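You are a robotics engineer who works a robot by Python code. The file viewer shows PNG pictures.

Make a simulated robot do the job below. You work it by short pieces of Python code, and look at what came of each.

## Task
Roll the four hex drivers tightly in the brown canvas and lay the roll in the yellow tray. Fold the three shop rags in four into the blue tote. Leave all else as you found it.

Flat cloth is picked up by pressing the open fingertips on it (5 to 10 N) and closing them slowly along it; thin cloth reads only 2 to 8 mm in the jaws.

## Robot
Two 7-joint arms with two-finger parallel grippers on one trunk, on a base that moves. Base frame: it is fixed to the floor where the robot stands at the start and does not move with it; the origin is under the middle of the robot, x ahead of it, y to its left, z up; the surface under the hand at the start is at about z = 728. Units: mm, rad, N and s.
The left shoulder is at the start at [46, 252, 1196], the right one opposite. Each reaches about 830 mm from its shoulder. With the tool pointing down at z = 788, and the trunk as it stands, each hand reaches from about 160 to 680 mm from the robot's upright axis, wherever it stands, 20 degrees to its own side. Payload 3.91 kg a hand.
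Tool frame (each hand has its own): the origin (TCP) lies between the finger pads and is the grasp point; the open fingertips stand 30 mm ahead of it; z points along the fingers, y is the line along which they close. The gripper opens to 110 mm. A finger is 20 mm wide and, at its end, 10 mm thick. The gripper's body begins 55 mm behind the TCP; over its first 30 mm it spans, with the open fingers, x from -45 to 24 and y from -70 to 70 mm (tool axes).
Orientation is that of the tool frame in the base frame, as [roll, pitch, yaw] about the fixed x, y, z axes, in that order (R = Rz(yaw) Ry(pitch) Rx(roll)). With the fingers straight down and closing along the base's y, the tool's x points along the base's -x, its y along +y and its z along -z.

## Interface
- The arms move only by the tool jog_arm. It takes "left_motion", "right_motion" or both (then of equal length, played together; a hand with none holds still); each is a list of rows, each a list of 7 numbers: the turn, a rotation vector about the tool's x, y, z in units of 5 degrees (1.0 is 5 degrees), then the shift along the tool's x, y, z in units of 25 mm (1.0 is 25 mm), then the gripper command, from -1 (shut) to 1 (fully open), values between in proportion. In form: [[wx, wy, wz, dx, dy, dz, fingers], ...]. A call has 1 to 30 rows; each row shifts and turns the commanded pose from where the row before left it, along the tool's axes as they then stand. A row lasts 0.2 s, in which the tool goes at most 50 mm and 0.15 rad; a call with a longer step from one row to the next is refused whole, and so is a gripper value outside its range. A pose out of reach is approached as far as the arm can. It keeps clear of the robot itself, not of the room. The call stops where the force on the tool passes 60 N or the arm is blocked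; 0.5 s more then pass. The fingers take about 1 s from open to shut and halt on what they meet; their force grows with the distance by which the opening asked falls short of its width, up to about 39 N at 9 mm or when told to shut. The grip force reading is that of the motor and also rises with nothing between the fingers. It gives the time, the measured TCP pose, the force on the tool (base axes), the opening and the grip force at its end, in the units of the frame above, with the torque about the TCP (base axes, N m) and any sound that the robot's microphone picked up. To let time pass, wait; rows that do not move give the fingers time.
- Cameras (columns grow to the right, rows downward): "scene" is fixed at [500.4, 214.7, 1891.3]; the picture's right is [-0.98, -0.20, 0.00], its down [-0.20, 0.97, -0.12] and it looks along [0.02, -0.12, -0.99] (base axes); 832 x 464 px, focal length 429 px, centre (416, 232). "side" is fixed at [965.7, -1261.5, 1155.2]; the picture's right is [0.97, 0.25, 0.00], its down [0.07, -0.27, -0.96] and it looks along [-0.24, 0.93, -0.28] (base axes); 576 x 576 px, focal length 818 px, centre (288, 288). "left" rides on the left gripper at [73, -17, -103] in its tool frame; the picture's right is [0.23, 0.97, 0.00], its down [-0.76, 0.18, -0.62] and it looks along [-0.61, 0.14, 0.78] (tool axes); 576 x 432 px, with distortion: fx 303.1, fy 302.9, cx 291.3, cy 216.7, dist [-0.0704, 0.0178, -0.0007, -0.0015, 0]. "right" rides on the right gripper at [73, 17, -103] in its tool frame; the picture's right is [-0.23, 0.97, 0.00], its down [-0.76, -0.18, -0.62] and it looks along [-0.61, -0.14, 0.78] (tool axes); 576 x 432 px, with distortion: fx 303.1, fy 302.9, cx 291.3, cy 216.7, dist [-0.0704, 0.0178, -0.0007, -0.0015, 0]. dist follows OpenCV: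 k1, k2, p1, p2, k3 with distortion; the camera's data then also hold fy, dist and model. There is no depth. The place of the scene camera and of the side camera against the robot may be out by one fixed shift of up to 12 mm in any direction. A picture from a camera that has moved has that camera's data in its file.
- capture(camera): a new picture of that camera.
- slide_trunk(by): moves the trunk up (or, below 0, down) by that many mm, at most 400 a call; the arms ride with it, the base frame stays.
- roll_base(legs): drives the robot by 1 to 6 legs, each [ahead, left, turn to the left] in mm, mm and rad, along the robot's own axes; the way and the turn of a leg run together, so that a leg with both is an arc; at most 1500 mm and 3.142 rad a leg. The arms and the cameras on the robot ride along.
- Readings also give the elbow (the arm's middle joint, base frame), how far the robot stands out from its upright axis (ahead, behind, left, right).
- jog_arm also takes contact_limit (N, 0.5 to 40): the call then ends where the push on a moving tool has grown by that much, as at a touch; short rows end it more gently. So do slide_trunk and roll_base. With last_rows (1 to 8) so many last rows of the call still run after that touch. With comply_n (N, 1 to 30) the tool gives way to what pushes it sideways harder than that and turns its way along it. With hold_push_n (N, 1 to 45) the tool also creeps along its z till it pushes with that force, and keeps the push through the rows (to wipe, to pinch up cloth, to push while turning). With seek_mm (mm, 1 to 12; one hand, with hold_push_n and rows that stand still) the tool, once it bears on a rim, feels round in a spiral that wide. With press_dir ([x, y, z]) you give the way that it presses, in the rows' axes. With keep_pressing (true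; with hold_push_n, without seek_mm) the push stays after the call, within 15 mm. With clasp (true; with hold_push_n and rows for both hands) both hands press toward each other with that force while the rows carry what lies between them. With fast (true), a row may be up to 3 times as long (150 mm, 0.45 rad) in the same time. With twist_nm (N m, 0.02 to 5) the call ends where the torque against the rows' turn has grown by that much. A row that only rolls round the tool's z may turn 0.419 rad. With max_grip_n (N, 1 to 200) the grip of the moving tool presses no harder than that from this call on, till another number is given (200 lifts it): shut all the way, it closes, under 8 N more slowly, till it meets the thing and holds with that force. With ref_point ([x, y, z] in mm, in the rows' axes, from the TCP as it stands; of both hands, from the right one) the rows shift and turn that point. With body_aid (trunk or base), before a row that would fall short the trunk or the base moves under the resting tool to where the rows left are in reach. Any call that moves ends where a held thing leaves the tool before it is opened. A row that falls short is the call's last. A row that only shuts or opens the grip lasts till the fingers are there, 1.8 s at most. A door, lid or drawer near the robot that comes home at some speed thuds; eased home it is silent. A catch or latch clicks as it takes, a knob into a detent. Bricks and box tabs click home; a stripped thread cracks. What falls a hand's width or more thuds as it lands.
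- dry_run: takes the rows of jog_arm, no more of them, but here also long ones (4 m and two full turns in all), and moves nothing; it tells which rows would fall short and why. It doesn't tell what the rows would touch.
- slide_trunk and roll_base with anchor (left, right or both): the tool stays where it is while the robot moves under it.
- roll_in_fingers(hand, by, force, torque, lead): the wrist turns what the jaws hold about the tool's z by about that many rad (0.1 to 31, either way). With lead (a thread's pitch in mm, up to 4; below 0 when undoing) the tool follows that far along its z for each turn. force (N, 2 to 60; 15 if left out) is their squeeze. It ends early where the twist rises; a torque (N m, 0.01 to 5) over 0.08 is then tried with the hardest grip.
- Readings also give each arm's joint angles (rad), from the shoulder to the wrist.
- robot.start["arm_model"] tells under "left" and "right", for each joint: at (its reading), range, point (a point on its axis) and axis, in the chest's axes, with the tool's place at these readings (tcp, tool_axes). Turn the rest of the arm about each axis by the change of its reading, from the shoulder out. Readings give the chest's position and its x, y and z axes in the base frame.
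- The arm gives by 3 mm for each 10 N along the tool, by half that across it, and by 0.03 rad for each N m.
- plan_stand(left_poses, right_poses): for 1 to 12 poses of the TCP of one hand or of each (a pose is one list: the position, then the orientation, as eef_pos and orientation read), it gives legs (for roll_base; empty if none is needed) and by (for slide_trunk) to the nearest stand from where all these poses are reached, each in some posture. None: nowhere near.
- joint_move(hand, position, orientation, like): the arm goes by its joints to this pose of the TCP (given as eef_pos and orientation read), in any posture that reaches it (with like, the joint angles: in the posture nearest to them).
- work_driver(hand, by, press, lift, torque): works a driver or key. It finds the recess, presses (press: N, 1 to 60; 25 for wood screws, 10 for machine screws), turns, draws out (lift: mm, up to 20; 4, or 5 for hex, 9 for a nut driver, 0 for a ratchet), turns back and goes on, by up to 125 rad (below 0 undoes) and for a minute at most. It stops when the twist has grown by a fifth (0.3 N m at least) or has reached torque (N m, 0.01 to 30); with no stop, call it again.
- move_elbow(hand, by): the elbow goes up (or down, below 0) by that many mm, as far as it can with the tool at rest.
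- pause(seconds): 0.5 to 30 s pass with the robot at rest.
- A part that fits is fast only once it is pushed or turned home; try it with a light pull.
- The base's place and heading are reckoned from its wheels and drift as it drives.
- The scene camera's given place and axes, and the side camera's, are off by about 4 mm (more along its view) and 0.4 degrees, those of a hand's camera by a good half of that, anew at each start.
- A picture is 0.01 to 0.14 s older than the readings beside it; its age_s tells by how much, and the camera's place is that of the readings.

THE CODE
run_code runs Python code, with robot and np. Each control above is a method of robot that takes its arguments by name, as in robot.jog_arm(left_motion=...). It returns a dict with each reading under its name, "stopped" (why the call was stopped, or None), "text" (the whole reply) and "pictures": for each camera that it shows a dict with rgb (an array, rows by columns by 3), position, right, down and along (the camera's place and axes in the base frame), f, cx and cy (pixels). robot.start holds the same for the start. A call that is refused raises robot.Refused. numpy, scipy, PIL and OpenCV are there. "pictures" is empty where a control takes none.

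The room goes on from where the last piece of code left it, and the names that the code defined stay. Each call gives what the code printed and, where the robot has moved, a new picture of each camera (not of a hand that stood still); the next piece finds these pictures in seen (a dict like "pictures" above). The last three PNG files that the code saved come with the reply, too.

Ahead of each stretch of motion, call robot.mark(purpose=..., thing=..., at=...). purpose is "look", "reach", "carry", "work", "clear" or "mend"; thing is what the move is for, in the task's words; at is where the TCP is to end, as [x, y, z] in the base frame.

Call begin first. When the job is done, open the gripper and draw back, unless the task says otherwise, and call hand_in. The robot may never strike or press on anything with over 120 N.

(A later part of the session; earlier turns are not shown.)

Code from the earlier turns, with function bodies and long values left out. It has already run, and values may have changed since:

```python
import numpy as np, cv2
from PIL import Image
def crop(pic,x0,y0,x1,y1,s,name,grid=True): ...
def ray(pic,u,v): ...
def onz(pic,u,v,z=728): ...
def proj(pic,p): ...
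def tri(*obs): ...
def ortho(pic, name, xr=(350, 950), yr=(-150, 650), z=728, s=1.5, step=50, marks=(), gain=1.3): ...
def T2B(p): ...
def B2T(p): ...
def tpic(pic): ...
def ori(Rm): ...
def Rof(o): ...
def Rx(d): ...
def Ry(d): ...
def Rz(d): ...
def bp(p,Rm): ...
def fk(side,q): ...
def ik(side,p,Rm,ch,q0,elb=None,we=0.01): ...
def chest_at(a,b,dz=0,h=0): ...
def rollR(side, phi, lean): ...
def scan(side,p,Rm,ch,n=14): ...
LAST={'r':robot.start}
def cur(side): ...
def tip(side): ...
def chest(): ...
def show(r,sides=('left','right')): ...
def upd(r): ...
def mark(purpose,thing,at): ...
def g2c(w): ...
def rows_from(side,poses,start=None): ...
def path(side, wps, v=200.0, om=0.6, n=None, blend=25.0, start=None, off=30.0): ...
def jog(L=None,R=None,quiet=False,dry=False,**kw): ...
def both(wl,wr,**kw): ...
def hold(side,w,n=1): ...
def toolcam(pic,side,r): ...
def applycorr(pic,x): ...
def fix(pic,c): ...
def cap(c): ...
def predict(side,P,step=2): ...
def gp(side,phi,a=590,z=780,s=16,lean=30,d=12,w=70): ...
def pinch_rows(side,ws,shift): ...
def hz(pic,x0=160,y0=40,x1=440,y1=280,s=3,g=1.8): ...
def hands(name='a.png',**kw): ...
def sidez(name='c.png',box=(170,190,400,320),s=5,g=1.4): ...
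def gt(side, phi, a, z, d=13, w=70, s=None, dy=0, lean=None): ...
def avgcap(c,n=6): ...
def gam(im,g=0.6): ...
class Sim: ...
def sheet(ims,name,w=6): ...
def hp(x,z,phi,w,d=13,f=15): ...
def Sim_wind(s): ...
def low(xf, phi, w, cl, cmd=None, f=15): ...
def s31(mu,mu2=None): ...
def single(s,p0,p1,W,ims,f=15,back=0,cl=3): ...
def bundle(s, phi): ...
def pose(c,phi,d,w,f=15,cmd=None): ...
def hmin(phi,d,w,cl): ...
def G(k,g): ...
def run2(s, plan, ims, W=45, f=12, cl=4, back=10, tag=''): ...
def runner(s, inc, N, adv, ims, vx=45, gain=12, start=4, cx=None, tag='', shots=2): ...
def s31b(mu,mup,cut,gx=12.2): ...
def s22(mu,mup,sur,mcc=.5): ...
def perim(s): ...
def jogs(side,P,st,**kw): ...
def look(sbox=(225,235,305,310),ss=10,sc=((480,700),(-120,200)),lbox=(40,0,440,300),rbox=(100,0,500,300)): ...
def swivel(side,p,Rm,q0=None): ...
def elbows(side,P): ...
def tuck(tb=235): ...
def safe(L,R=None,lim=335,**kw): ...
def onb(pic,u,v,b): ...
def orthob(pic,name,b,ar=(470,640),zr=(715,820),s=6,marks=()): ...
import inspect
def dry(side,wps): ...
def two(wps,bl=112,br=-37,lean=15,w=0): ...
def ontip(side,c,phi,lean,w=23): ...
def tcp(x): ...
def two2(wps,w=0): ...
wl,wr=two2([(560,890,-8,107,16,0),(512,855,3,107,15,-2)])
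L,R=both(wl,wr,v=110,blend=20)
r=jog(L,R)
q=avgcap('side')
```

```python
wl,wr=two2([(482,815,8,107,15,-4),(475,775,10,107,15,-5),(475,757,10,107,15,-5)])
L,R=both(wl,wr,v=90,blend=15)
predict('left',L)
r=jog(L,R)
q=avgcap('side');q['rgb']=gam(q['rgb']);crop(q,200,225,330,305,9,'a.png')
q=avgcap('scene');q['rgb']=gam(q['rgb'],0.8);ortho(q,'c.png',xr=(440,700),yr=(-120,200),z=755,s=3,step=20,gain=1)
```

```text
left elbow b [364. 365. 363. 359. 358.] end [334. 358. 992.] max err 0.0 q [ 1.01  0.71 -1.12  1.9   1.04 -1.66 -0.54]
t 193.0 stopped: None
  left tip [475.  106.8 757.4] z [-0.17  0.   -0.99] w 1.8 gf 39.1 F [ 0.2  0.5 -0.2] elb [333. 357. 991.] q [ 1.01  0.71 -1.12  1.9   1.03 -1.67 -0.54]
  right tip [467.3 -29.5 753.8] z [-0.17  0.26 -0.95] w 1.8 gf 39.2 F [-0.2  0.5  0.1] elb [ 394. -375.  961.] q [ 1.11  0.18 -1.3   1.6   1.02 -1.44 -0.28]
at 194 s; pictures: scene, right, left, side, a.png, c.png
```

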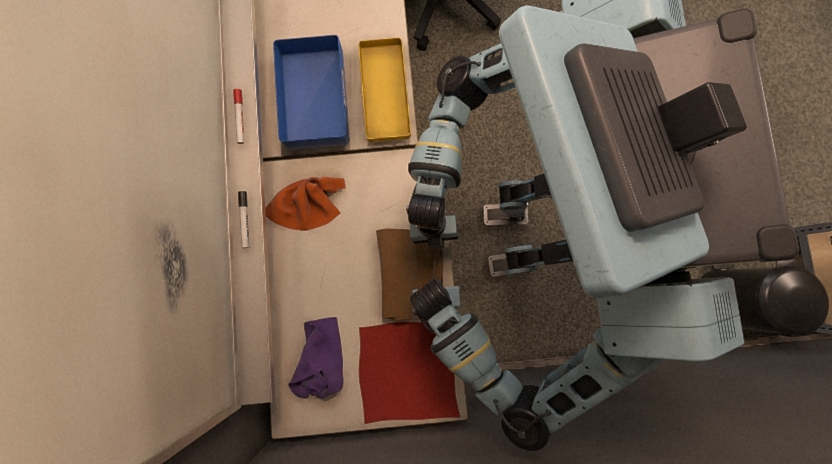

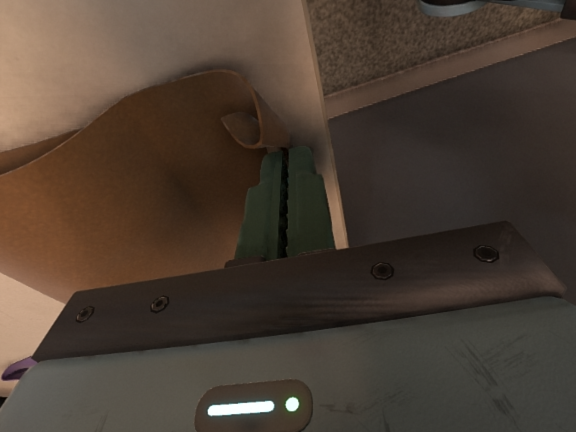

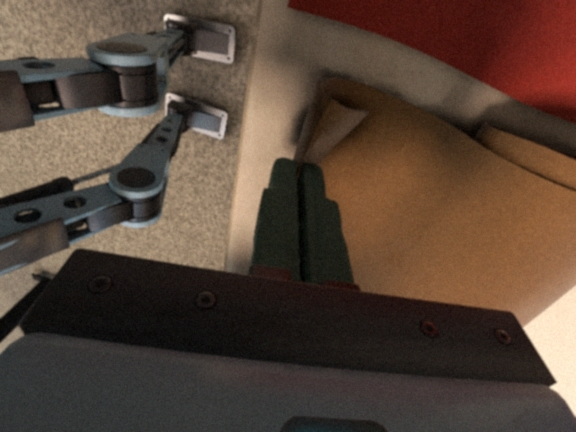

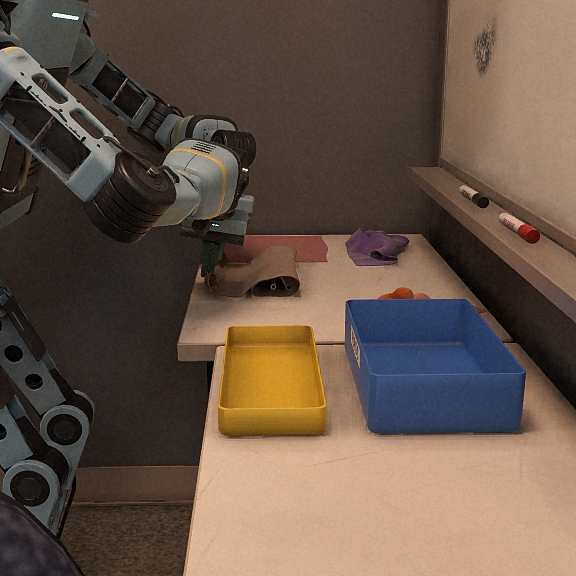

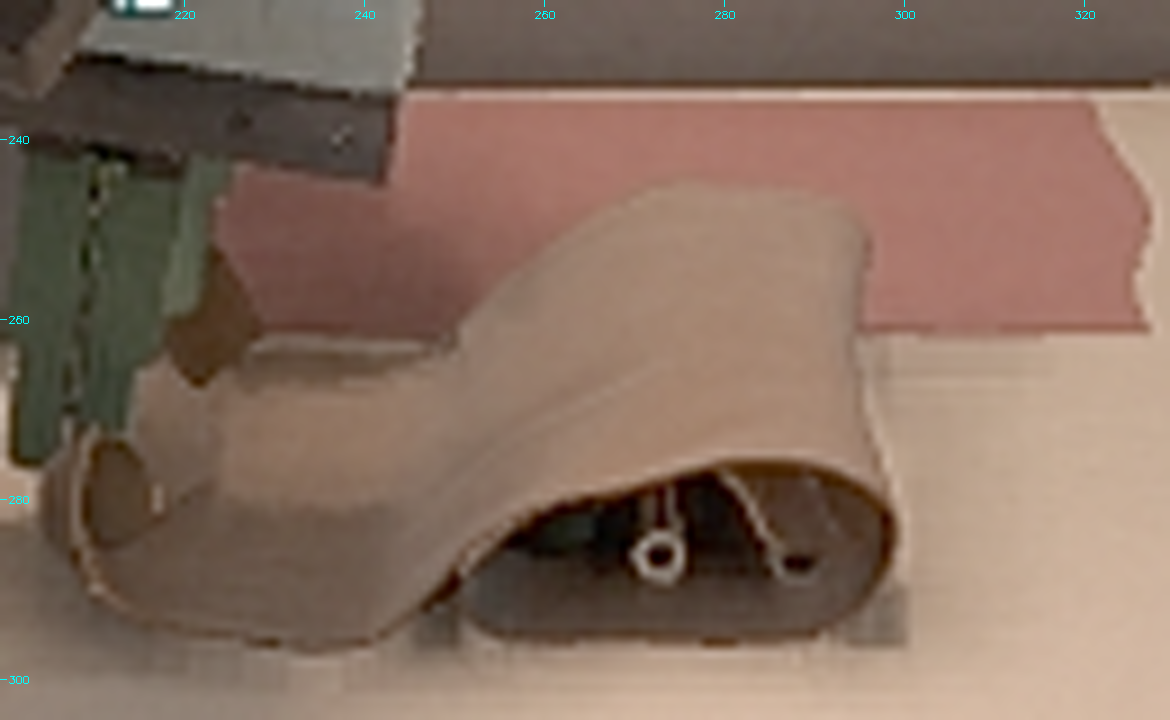

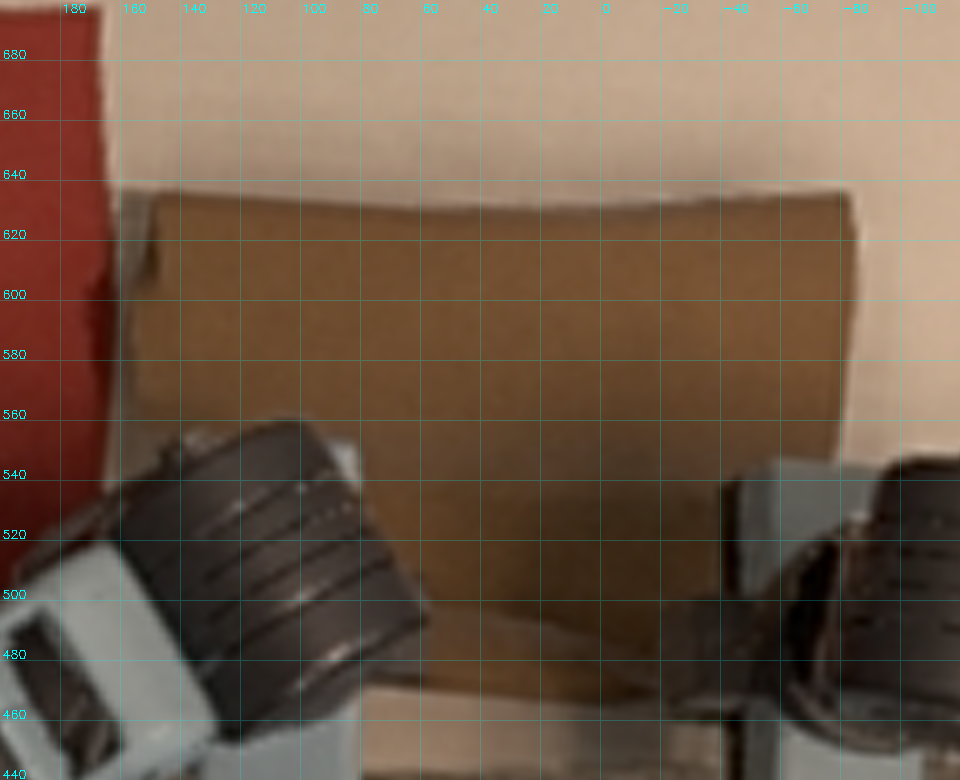

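```python
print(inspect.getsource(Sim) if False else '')
import linecache
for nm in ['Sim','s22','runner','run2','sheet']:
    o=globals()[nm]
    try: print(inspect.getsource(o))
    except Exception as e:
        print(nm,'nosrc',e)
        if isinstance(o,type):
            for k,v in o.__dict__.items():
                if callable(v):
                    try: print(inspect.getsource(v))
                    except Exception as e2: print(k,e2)
q=avgcap('side',24);q['rgb']=gam(q['rgb']*1.5,.5);orthob(q,'a.png',-60,ar=(520,660),zr=(715,800),s=8)
```

```text
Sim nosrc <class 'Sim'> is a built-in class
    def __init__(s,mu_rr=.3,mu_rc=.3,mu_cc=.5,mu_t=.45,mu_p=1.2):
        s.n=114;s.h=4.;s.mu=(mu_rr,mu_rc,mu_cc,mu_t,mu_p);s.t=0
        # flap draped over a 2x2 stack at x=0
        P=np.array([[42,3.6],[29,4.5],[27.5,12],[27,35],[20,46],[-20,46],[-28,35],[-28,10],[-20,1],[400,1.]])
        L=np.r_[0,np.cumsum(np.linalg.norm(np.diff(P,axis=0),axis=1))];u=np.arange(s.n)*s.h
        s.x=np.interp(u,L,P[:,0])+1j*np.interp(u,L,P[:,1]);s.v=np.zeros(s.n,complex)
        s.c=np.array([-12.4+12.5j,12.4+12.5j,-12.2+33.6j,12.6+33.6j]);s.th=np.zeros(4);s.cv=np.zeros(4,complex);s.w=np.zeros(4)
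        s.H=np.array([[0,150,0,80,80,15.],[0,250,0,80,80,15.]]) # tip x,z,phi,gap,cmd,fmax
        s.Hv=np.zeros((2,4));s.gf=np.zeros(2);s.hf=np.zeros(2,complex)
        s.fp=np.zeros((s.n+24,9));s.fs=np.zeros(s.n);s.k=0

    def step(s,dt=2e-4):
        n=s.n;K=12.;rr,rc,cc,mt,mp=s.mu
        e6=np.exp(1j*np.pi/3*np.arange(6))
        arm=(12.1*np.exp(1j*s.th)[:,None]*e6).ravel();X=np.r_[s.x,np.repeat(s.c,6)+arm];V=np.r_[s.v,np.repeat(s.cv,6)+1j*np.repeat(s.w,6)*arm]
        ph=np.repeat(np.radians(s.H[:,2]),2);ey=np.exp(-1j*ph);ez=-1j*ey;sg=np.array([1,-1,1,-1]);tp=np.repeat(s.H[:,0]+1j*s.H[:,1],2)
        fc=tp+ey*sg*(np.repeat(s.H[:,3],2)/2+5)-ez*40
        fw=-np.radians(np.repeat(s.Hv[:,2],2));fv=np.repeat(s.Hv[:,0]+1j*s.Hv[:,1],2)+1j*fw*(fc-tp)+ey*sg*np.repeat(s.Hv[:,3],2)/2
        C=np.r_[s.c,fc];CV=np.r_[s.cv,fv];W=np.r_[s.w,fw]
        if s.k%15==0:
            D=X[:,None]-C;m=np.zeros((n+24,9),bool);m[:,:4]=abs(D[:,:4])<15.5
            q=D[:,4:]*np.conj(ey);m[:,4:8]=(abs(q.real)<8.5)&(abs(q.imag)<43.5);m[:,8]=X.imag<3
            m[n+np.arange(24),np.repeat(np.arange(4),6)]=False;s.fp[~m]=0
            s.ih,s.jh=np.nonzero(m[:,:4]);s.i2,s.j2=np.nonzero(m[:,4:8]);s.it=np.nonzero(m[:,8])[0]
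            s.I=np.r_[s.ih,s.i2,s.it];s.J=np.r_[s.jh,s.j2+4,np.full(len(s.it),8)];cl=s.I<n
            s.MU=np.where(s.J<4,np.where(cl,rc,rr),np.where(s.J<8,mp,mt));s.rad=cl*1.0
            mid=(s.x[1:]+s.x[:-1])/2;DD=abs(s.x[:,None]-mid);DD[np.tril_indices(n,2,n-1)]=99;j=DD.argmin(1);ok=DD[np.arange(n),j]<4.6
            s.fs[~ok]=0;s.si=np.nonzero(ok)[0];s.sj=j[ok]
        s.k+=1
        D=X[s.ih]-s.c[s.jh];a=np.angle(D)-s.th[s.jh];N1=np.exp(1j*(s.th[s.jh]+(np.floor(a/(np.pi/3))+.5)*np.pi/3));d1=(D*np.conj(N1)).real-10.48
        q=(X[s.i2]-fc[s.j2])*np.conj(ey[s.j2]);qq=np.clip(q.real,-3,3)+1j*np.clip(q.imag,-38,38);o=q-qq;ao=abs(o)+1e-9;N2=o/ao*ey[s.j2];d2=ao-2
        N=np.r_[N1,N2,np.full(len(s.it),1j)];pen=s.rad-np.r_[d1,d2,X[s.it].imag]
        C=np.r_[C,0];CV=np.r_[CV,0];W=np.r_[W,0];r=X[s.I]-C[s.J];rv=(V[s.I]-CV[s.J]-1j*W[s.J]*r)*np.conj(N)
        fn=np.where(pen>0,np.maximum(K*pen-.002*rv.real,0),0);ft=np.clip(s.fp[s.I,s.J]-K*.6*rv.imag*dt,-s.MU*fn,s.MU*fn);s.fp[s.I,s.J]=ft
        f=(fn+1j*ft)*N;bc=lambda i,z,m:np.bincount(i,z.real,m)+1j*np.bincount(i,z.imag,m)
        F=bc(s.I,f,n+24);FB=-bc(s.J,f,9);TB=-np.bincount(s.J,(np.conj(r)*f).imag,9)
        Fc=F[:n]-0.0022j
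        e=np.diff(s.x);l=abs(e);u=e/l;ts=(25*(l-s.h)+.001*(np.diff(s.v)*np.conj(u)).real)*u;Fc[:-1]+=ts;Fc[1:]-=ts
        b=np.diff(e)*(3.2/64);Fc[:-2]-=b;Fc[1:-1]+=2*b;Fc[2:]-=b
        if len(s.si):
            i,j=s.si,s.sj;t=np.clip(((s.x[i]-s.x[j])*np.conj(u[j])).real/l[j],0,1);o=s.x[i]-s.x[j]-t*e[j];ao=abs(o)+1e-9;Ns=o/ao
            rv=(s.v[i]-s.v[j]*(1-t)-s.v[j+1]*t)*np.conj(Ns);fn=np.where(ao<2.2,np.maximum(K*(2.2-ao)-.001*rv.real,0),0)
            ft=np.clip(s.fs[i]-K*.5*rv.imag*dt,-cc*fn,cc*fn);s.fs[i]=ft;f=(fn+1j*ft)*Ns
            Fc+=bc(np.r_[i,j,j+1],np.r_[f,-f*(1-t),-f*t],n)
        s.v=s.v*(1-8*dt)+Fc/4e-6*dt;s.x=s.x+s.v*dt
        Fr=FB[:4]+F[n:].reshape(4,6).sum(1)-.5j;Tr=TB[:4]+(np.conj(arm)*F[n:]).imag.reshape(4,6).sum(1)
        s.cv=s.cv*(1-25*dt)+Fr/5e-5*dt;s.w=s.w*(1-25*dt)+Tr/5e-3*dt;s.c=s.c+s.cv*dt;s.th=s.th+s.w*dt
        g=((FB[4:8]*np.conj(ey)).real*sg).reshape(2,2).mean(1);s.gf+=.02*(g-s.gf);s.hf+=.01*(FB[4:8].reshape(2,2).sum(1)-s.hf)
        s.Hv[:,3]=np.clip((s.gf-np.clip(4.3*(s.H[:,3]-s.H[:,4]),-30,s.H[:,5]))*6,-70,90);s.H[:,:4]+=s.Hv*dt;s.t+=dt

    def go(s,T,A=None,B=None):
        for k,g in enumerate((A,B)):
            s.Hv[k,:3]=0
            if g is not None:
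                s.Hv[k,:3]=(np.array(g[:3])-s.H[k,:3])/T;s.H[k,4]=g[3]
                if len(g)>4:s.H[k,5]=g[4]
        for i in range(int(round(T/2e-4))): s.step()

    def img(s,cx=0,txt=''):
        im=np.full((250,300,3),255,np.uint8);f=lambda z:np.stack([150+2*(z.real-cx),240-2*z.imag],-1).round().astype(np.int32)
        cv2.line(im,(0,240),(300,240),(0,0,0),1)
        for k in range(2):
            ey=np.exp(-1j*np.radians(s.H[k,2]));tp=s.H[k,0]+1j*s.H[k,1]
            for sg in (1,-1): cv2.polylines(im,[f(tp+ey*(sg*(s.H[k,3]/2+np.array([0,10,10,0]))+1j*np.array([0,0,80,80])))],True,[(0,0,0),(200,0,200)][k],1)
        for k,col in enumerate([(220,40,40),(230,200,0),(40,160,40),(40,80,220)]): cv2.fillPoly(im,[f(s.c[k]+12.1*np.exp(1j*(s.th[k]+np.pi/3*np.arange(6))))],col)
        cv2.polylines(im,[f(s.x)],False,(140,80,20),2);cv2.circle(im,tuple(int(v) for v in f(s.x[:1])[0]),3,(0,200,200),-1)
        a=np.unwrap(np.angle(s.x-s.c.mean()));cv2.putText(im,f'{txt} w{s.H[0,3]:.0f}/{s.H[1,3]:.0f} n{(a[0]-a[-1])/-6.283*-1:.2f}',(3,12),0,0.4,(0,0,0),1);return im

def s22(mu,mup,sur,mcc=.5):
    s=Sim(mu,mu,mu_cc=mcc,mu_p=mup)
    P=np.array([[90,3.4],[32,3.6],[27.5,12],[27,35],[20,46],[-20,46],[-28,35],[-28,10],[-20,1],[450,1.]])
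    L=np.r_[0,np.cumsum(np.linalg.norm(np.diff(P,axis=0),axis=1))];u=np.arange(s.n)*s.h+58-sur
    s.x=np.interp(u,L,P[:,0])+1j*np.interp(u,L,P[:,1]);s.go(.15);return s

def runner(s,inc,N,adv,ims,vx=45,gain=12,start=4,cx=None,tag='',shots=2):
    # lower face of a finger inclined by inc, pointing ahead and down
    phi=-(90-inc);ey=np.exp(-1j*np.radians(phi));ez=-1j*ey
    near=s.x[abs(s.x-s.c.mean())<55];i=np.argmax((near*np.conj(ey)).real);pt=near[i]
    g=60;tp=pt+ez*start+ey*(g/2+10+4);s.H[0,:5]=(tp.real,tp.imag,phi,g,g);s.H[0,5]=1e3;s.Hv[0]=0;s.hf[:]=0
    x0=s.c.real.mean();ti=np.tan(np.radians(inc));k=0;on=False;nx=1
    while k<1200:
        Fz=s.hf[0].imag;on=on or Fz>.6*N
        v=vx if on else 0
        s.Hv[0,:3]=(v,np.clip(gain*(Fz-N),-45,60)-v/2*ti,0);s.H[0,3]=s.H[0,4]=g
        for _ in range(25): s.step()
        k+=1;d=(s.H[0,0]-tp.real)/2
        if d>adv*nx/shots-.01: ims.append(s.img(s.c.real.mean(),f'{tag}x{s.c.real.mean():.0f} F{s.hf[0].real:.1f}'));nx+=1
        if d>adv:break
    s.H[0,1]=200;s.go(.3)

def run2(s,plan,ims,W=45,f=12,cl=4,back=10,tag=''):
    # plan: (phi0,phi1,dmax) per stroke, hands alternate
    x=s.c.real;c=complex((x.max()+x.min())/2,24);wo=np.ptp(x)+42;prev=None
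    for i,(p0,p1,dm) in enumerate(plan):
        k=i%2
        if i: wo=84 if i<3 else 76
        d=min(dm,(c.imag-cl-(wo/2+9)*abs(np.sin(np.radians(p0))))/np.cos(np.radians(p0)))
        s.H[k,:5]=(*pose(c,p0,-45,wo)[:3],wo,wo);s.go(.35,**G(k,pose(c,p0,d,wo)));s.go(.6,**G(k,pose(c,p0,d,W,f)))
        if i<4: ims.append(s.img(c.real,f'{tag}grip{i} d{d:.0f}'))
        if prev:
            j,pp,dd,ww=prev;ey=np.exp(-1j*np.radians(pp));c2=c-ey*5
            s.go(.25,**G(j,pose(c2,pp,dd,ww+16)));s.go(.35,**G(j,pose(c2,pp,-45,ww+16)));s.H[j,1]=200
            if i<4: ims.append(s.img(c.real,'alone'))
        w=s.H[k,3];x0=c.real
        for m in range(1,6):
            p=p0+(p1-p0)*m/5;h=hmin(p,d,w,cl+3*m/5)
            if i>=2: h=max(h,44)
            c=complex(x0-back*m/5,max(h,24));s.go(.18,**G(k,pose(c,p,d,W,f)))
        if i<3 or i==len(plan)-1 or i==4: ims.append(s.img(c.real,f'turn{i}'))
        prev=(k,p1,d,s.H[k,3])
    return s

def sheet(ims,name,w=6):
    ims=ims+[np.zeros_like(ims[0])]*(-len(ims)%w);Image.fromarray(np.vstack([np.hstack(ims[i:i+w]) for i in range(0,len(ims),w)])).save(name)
at 194 s; pictures: a.png
```

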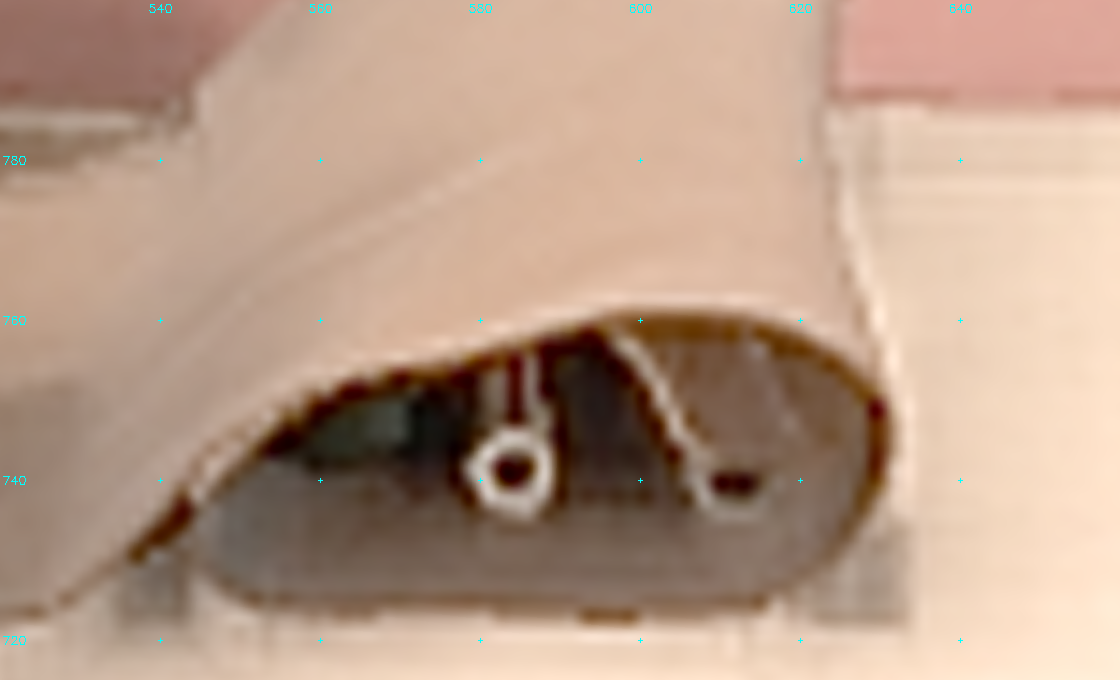

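```python
import time,copy
def s31(mu=.3,mcc=.5,mup=1.2,bx=12.5):
    s=Sim(mu,mu,mu_cc=mcc,mu_p=mup)
    s.c=np.array([0+12.5j,25.5+12.5j,-24.8+12.5j,bx+33.6j])
    P=np.array([[41.5,24],[40,12],[38.5,18],[bx+16,36],[bx+7,46],[bx-8,46],[-32,25],[-40,12],[-32,1],[35,1],[44,8],[44.5,24],[bx+19,38],[bx+8,48.6],[bx-9,48.6],[-34,27.5],[-50,8],[-62,1],[-300,1.]])
    P[0]=[40.5,14];P[1]=[39.5,17]
    L=np.r_[0,np.cumsum(np.linalg.norm(np.diff(P,axis=0),axis=1))];u=np.arange(s.n)*s.h+0
    s.x=np.interp(u,L,P[:,0])+1j*np.interp(u,L,P[:,1]);s.go(.3);return s
def squeeze(s,phi1,W=48,f=15,up=0,z0=3,ims=None,tag=''):
    xf=s.x.real.max()+2;g0=xf+46;s.H[0,:6]=(xf-g0/2,60,0,g0,g0,f);s.go(.4,A=(xf-g0/2,z0,0,g0))
    n=8
    for i in range(1,n+1):
        u=i/n;g=g0+(W-g0)*u;ph=phi1*min(1,u*1.5);ey=np.exp(-1j*np.radians(ph))
        # near fingertip stays low (phi<0) or far fingertip stays low (phi>0)
        zt=z0+up*u+(g/2+10)*abs(np.sin(np.radians(ph)));xt=xf-4*u-g/2*np.cos(np.radians(ph))-(8*np.sin(np.radians(ph)) if ph>0 else 0)
        s.go(.15,A=(xt,zt,ph,g-2))
        if ims is not None and i==4: ims.append(s.img(0,tag))
    s.go(.3,A=(xt,zt,ph,0))
    if ims is not None: ims.append(s.img(0,tag))
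    return s
t0=time.time();ims=[]
for mu in (.3,.7):
  for bx in (12.5,-12):
    s0=s31(mu,bx=bx);ims.append(s0.img(0,f'mu{mu}'))
    for ph in (0,-12): squeeze(copy.deepcopy(s0),ph,ims=ims,tag=f'ph{ph}')
sheet(ims,'a.png',5);print(time.time()-t0)
```

```text
32.45155477523804
at 194 s; pictures: a.png
```

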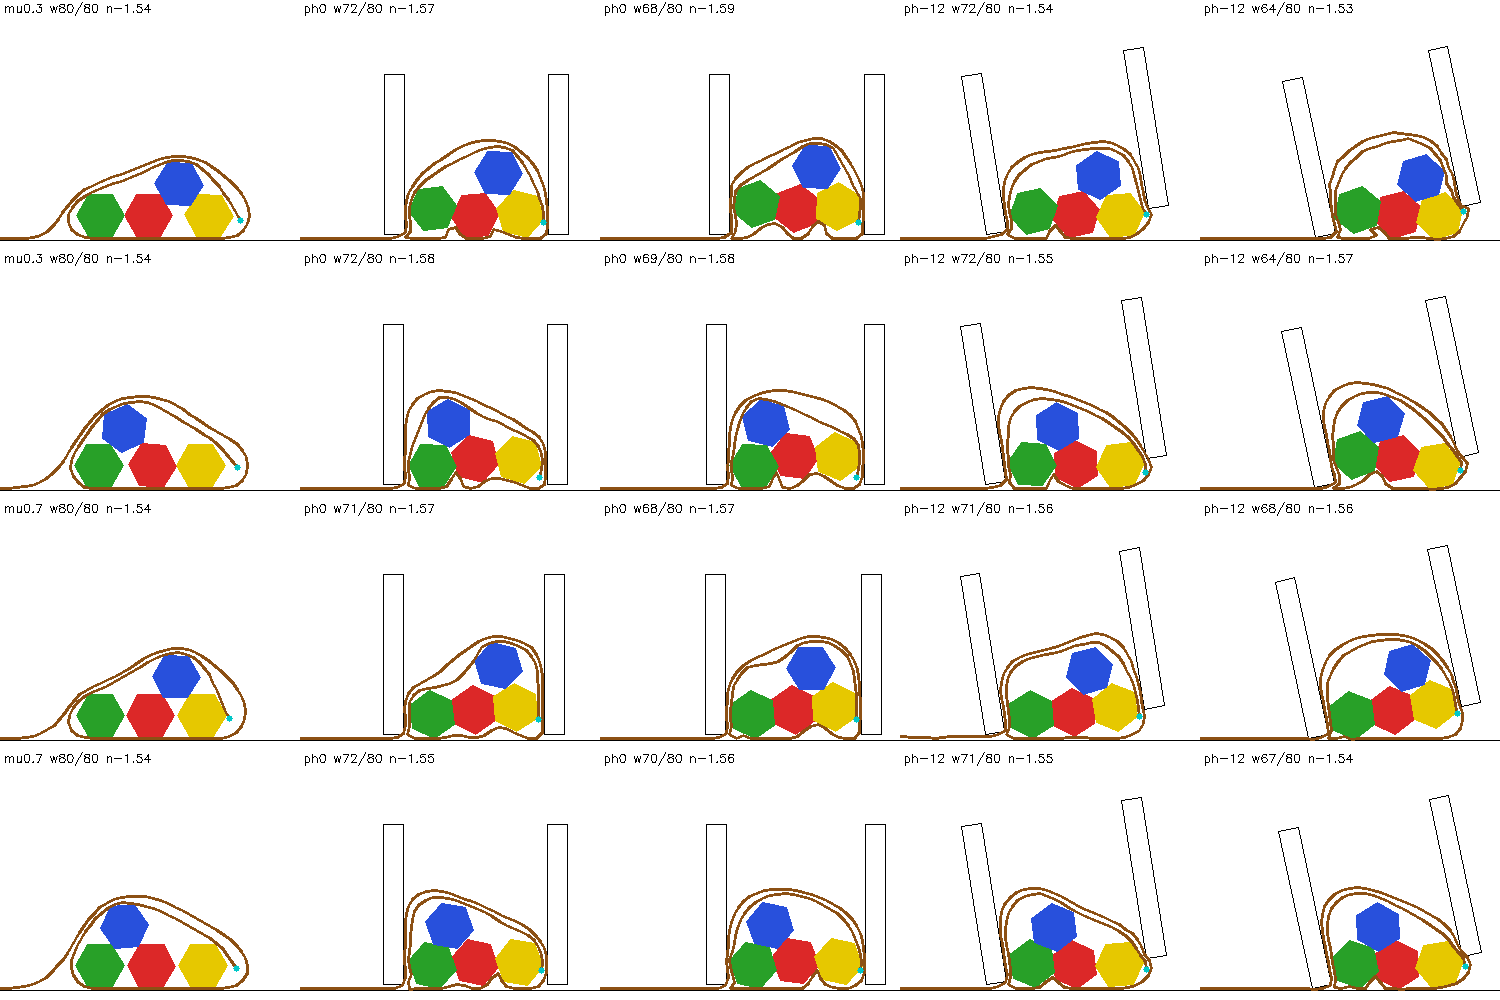

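```python
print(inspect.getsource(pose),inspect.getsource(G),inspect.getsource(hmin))
import os;print(os.cpu_count())
def dims(s):
    x=s.x;c=s.c.mean();pts=np.stack([x.real,x.imag],1).astype(np.float32)
    h=cv2.convexHull(pts);(cx,cy),r=cv2.minEnclosingCircle(pts)
    return f'{np.ptp(x.real):.0f}x{np.ptp(x.imag):.0f} P{cv2.arcLength(h,True):.0f}'
def lay(s,k,c,p,d,f,ims,sweep=50,tag=''):
    s.go(.5,**G(k,pose(c.real+1j*95,p,d,0,f)));s.go(.2)
    w=s.H[k,3];h=max(hmin(p,d,w,3),c.imag-(s.x[abs(s.x-s.c.mean())<42].imag.min()-95+c.imag)*0)
    h=hmin(p,d,w,2)
    low=95-(s.c.imag.min()-14);h=max(h,low)
    s.go(.8,**G(k,pose(c.real-sweep+1j*h,p,d,0,f)));ims.append(s.img(c.real-sweep,tag+'down'))
    s.go(.4,**G(k,pose(c.real-sweep+1j*h,p,d,w+16,f)));s.go(.4,**G(k,pose(c.real-sweep+1j*h,p,-60,w+16,f)));s.H[k,1]=250;s.go(.3)
    ims.append(s.img(s.c.real.mean(),tag+dims(s)))
def seqN(s,ims,f=8,d2=14):
    squeeze(s,0,f=f,W=60);x=s.H[0,0];c=complex(x,22);d=19;ims.append(s.img(x,'G1'))
    for m in range(1,5):
        p=45*m/4;c=complex(x,22+38*min(1,m/3));s.go(.2,**G(0,pose(c,p,d,0,f)))
    ims.append(s.img(x,'turn'))
    s.H[1,:6]=(*pose(c,-45,-50,80)[:3],80,80,f);s.go(.4,B=pose(c,-45,d2,80,f));s.go(.6,B=pose(c,-45,d2,0,f));ims.append(s.img(x,'G2'))
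    s.go(.3,A=pose(c,45,d,88,f));s.go(.35,A=pose(c,45,-60,88,f));s.H[0,1]=250;ims.append(s.img(x,'alone'))
    for m in range(1,5): s.go(.2,B=pose(c,-45+70*m/4,d2,0,f))
    lay(s,1,c,25,d2,f,ims)
t0=time.time();ims=[];S0={}
for mu in (.3,.7):
  for bx in (12.5,-12):
    S0[mu,bx]=s31(mu,bx=bx);seqN(copy.deepcopy(S0[mu,bx]),ims)
sheet(ims,'a.png',6);print(time.time()-t0)
```

```text
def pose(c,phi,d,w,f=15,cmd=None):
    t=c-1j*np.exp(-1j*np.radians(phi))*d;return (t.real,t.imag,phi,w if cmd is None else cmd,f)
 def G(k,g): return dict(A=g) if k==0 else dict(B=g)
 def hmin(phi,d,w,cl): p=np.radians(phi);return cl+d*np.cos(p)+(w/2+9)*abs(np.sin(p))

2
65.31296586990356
at 194 s; pictures: a.png
```

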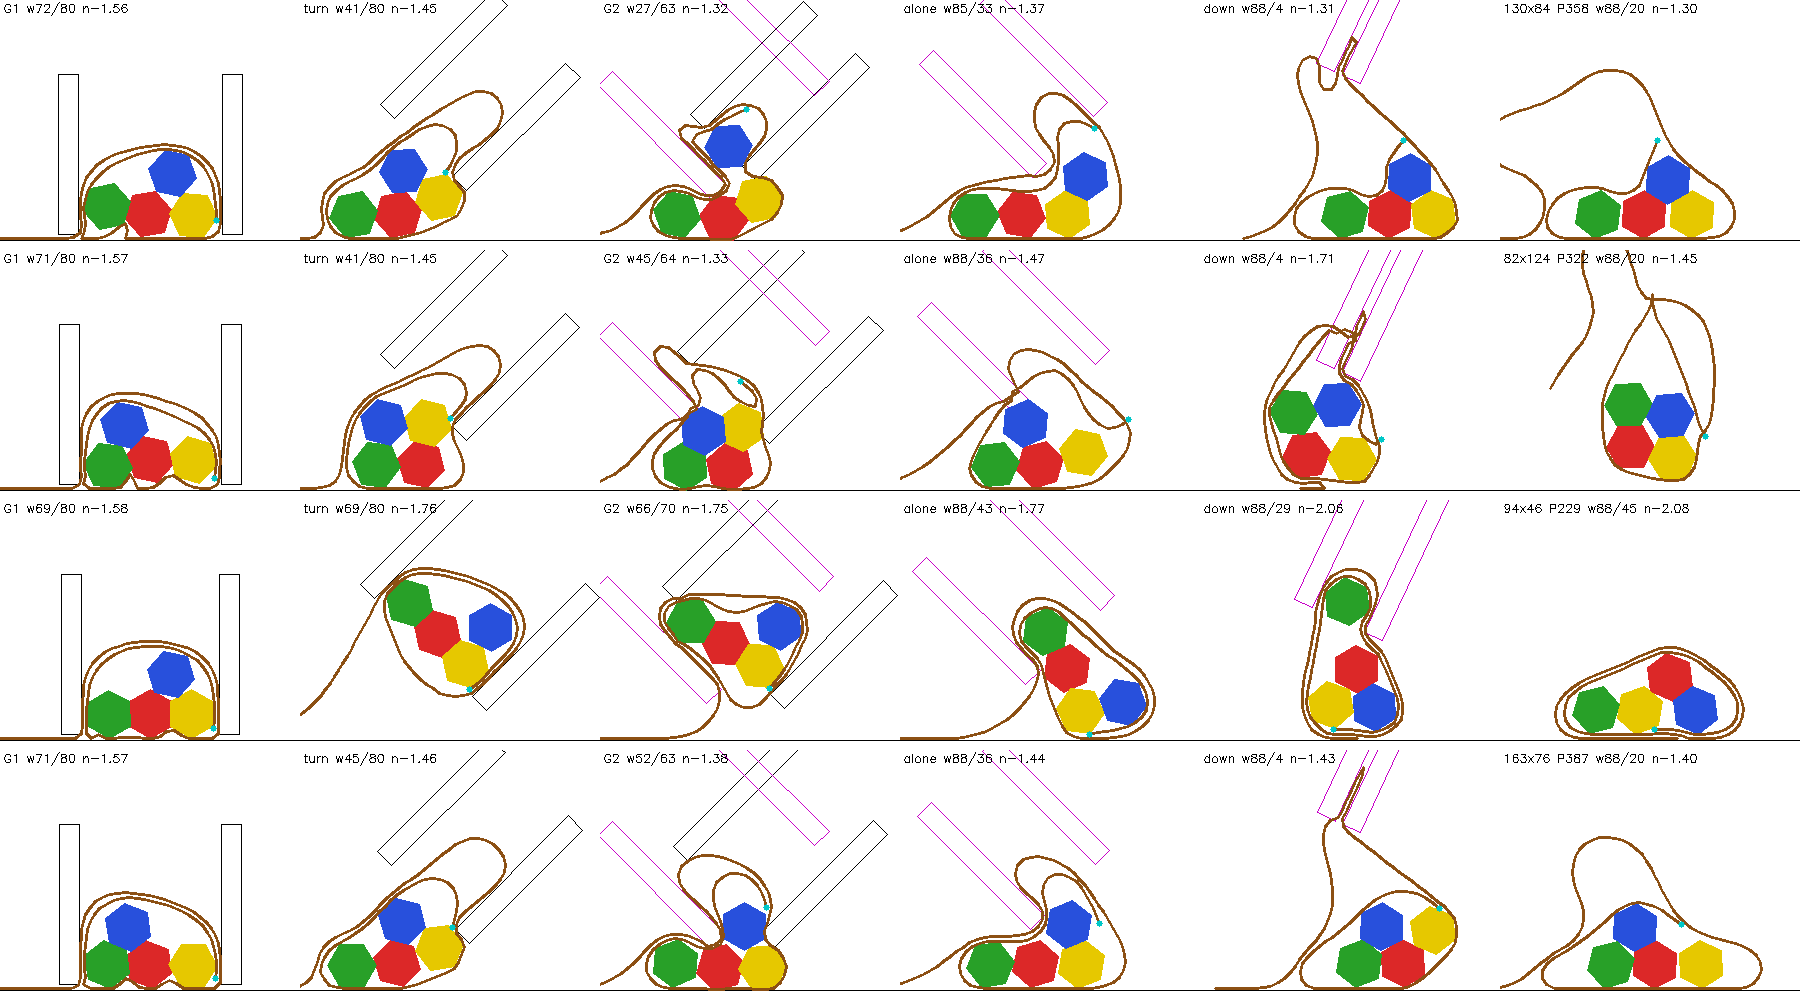

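```python
t0=time.time();ims=[]
for key in S0:
    for inc,N in ((20,4),(35,4)):
        s=copy.deepcopy(S0[key]);runner(s,inc,N,110,ims,tag=f'{key} i{inc} ',shots=4);ims.append(s.img(s.c.real.mean(),dims(s)))
        if time.time()-t0>150: break
sheet(ims,'a.png',5);print(time.time()-t0)
```

```text
86.00881433486938
at 194 s; pictures: a.png
```

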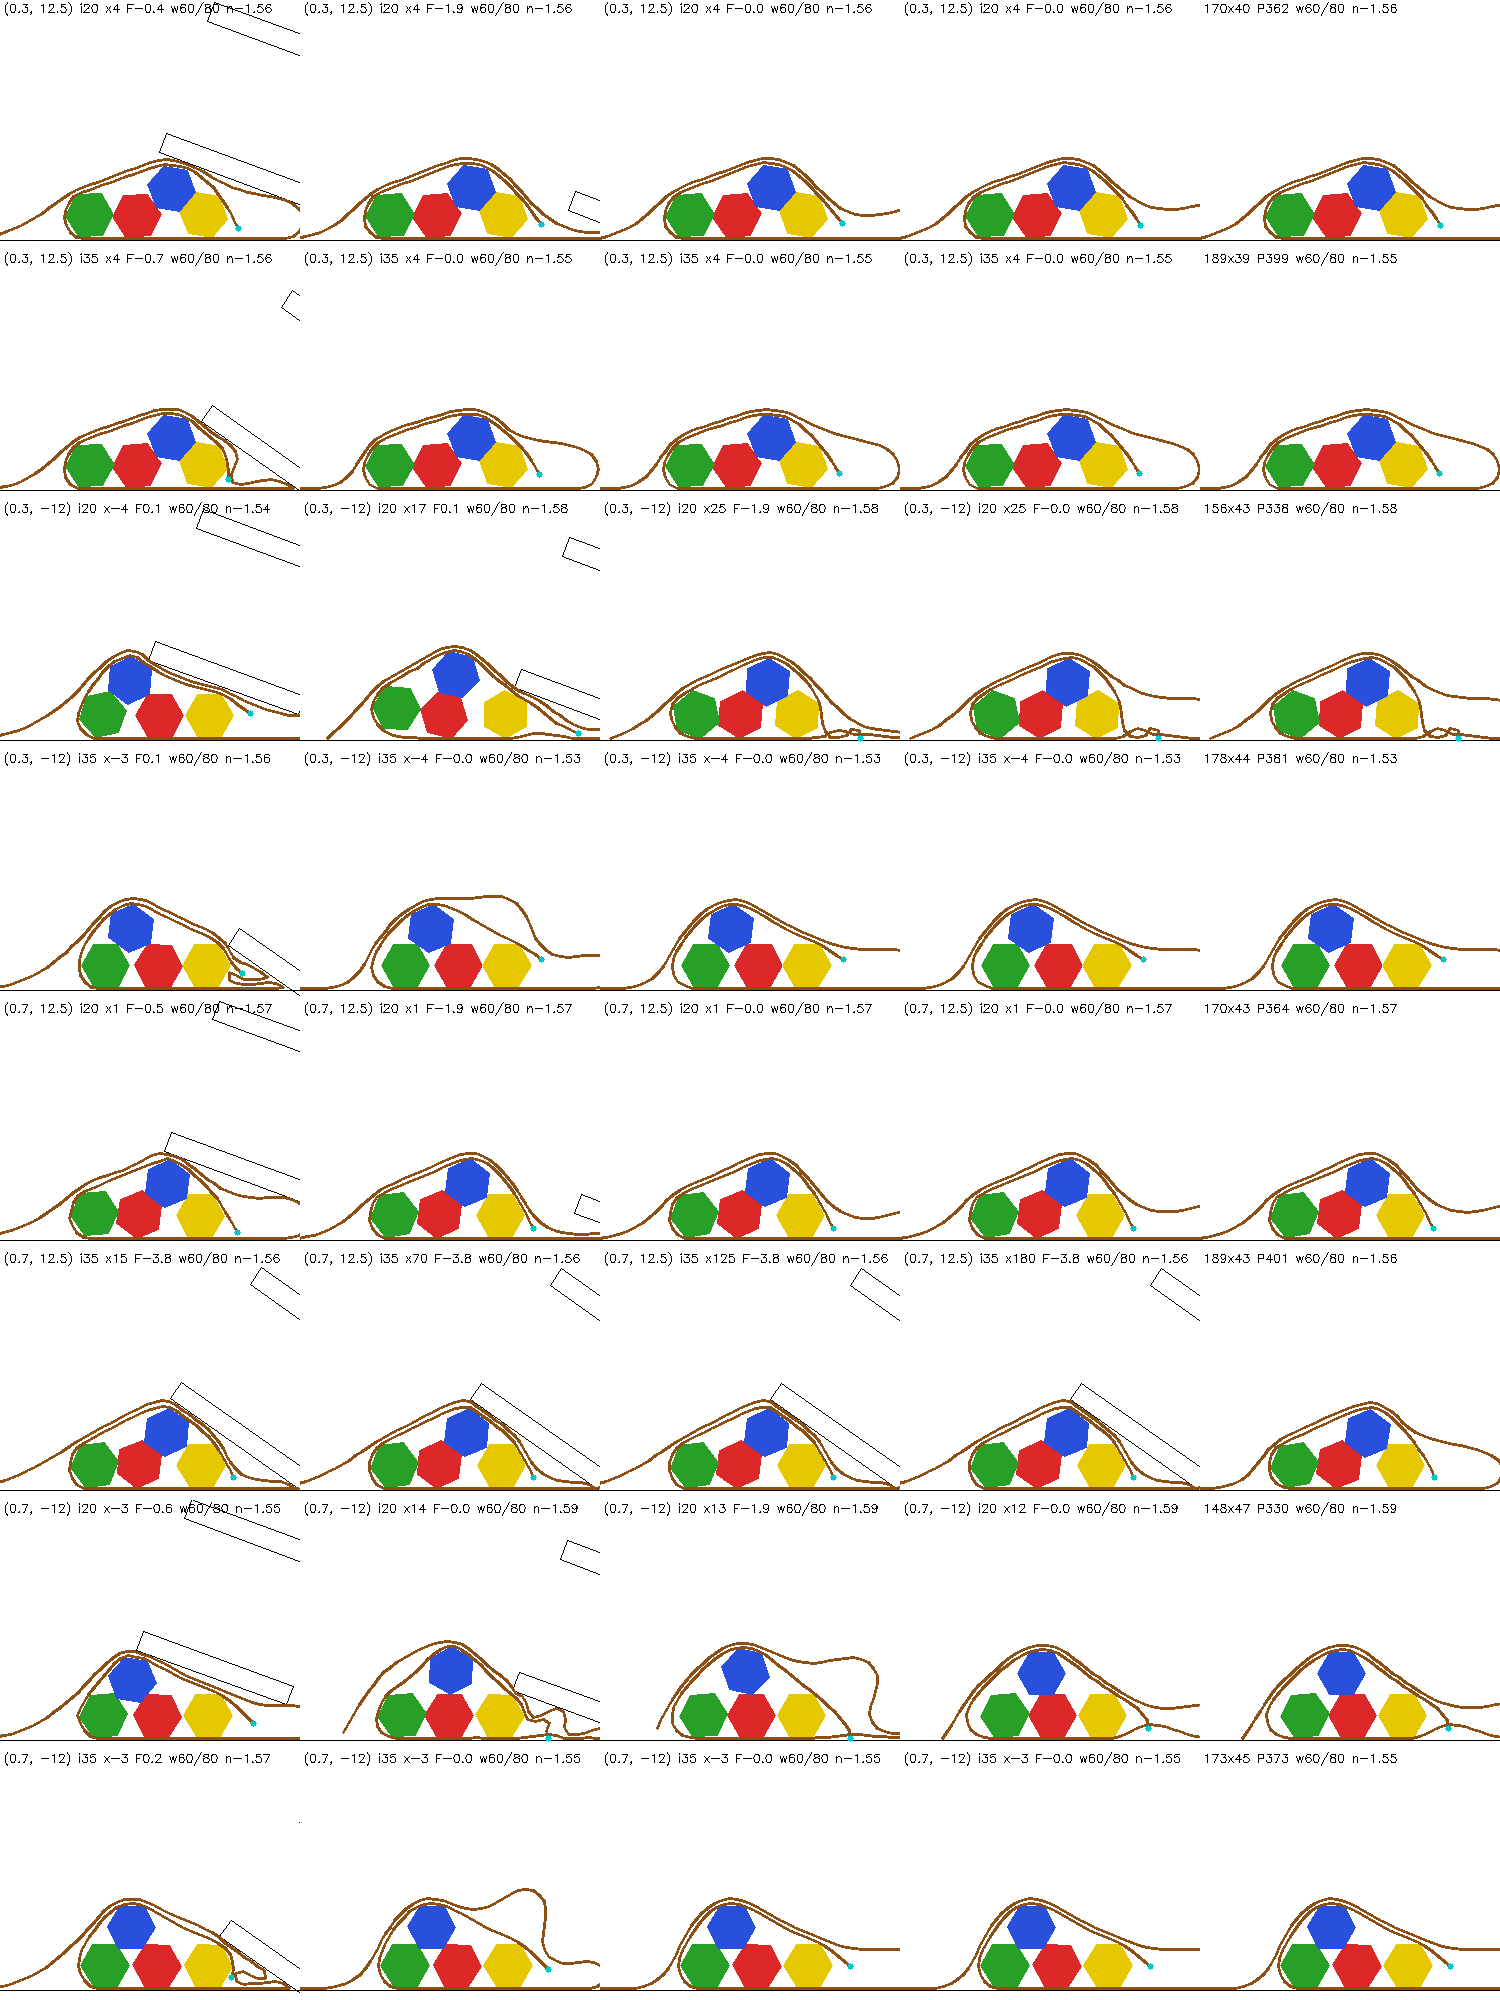

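```python
def s31f(mu=.3,mcc=.5,mup=1.2,bx=12.5,foot=20):
    s=Sim(mu,mu,mu_cc=mcc,mu_p=mup)
    s.c=np.array([0+12.5j,25.5+12.5j,-24.8+12.5j,bx+33.6j])
    P=np.array([[44+foot,3.6],[44,3.8],[39.5,17],[bx+16,36],[bx+7,46],[bx-8,46],[-32,25],[-40,12],[-32,1],[400,1.]])
    L=np.r_[0,np.cumsum(np.linalg.norm(np.diff(P,axis=0),axis=1))];u=np.arange(s.n)*s.h
    s.x=np.interp(u,L,P[:,0])+1j*np.interp(u,L,P[:,1]);s.go(.3);return s
t0=time.time();ims=[]
for mu,bx,inc in ((.3,12.5,20),(.7,12.5,20),(.7,-12,10),(.7,12.5,5)):
    s=s31f(mu,bx=bx,foot=8);ims.append(s.img(0,f'{mu} {bx} {inc}'))
    for k in range(5):
        tmp=[];runner(s,inc,4,45,tmp,shots=1);ims.append(s.img(s.c.real.mean(),f'x{s.c.real.mean():.0f}'))
sheet(ims,'a.png',6);print(time.time()-t0)
```

```text
114.22185611724854
at 194 s; pictures: a.png
```

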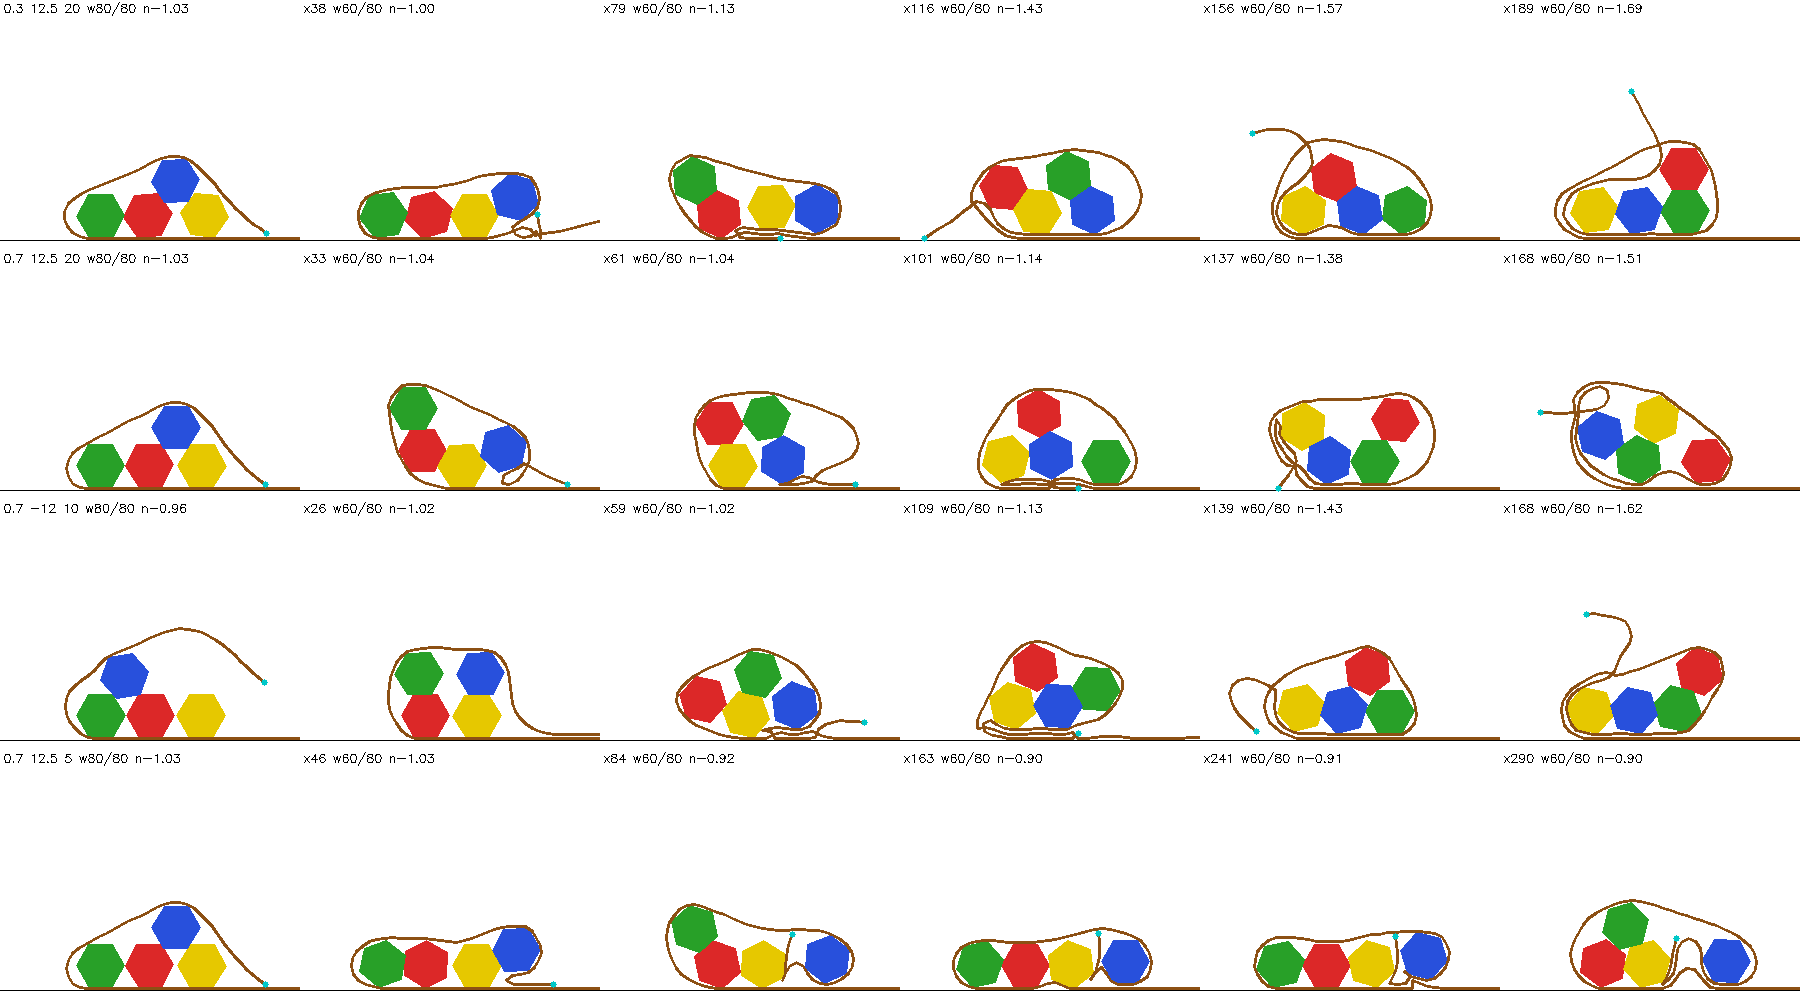

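```python
def neartip(x,z,phi,g):
    # pose of the tip centre when the near finger's lowest tip corner is at (x,z)
    ey=np.exp(-1j*np.radians(phi));t=x+1j*z+ey*(g/2+10);return (t.real,t.imag,phi,g,1e3)
def plough(s,ims,p0=-45,x1=-24,g=74,tag='',z0=3.2):
    xf=s.c.real.max()+16
    s.H[1,:6]=(xf+14+6,60,0,0,0,1e3);s.H[0,:6]=(*neartip(-62,50,p0,g)[:3],g,g,1e3)
    s.go(.4,A=neartip(-58,z0,p0,g),B=(xf+14,3,0,0));s.go(.2,B=(xf+10,3,0,0))
    s.go(.7,A=neartip(x1,z0,p0,g));ims.append(s.img(0,tag))
    for i in range(1,7):
        ph=p0*(1-i/6);s.go(.17,A=neartip(x1-1*i/6,z0,ph,g-(g-66)*i/6))
        if i==3: ims.append(s.img(0,tag))
    ims.append(s.img(0,tag+f' F{s.hf[0].real:.0f}'))
    s.go(.3,B=(xf+25,90,0,0));s.H[1,1]=250
    s.go(.5,A=(*neartip(x1-1,z0,0,52)[:3],0,12));s.go(.2);ims.append(s.img(0,tag))
    return s
t0=time.time();ims=[];S1={}
for key in S0:
    for p0 in (-45,):
        s=copy.deepcopy(S0[key]);ims.append(s.img(0,str(key)));plough(s,ims,p0,tag=f'{p0}');S1[key]=copy.deepcopy(s)
        s.go(.6,A=(s.H[0,0],60,0,0,12));ims.append(s.img(0,'lift'))
sheet(ims,'a.png',6);print(time.time()-t0)
```

```text
30.026357650756836
at 194 s; pictures: a.png
```

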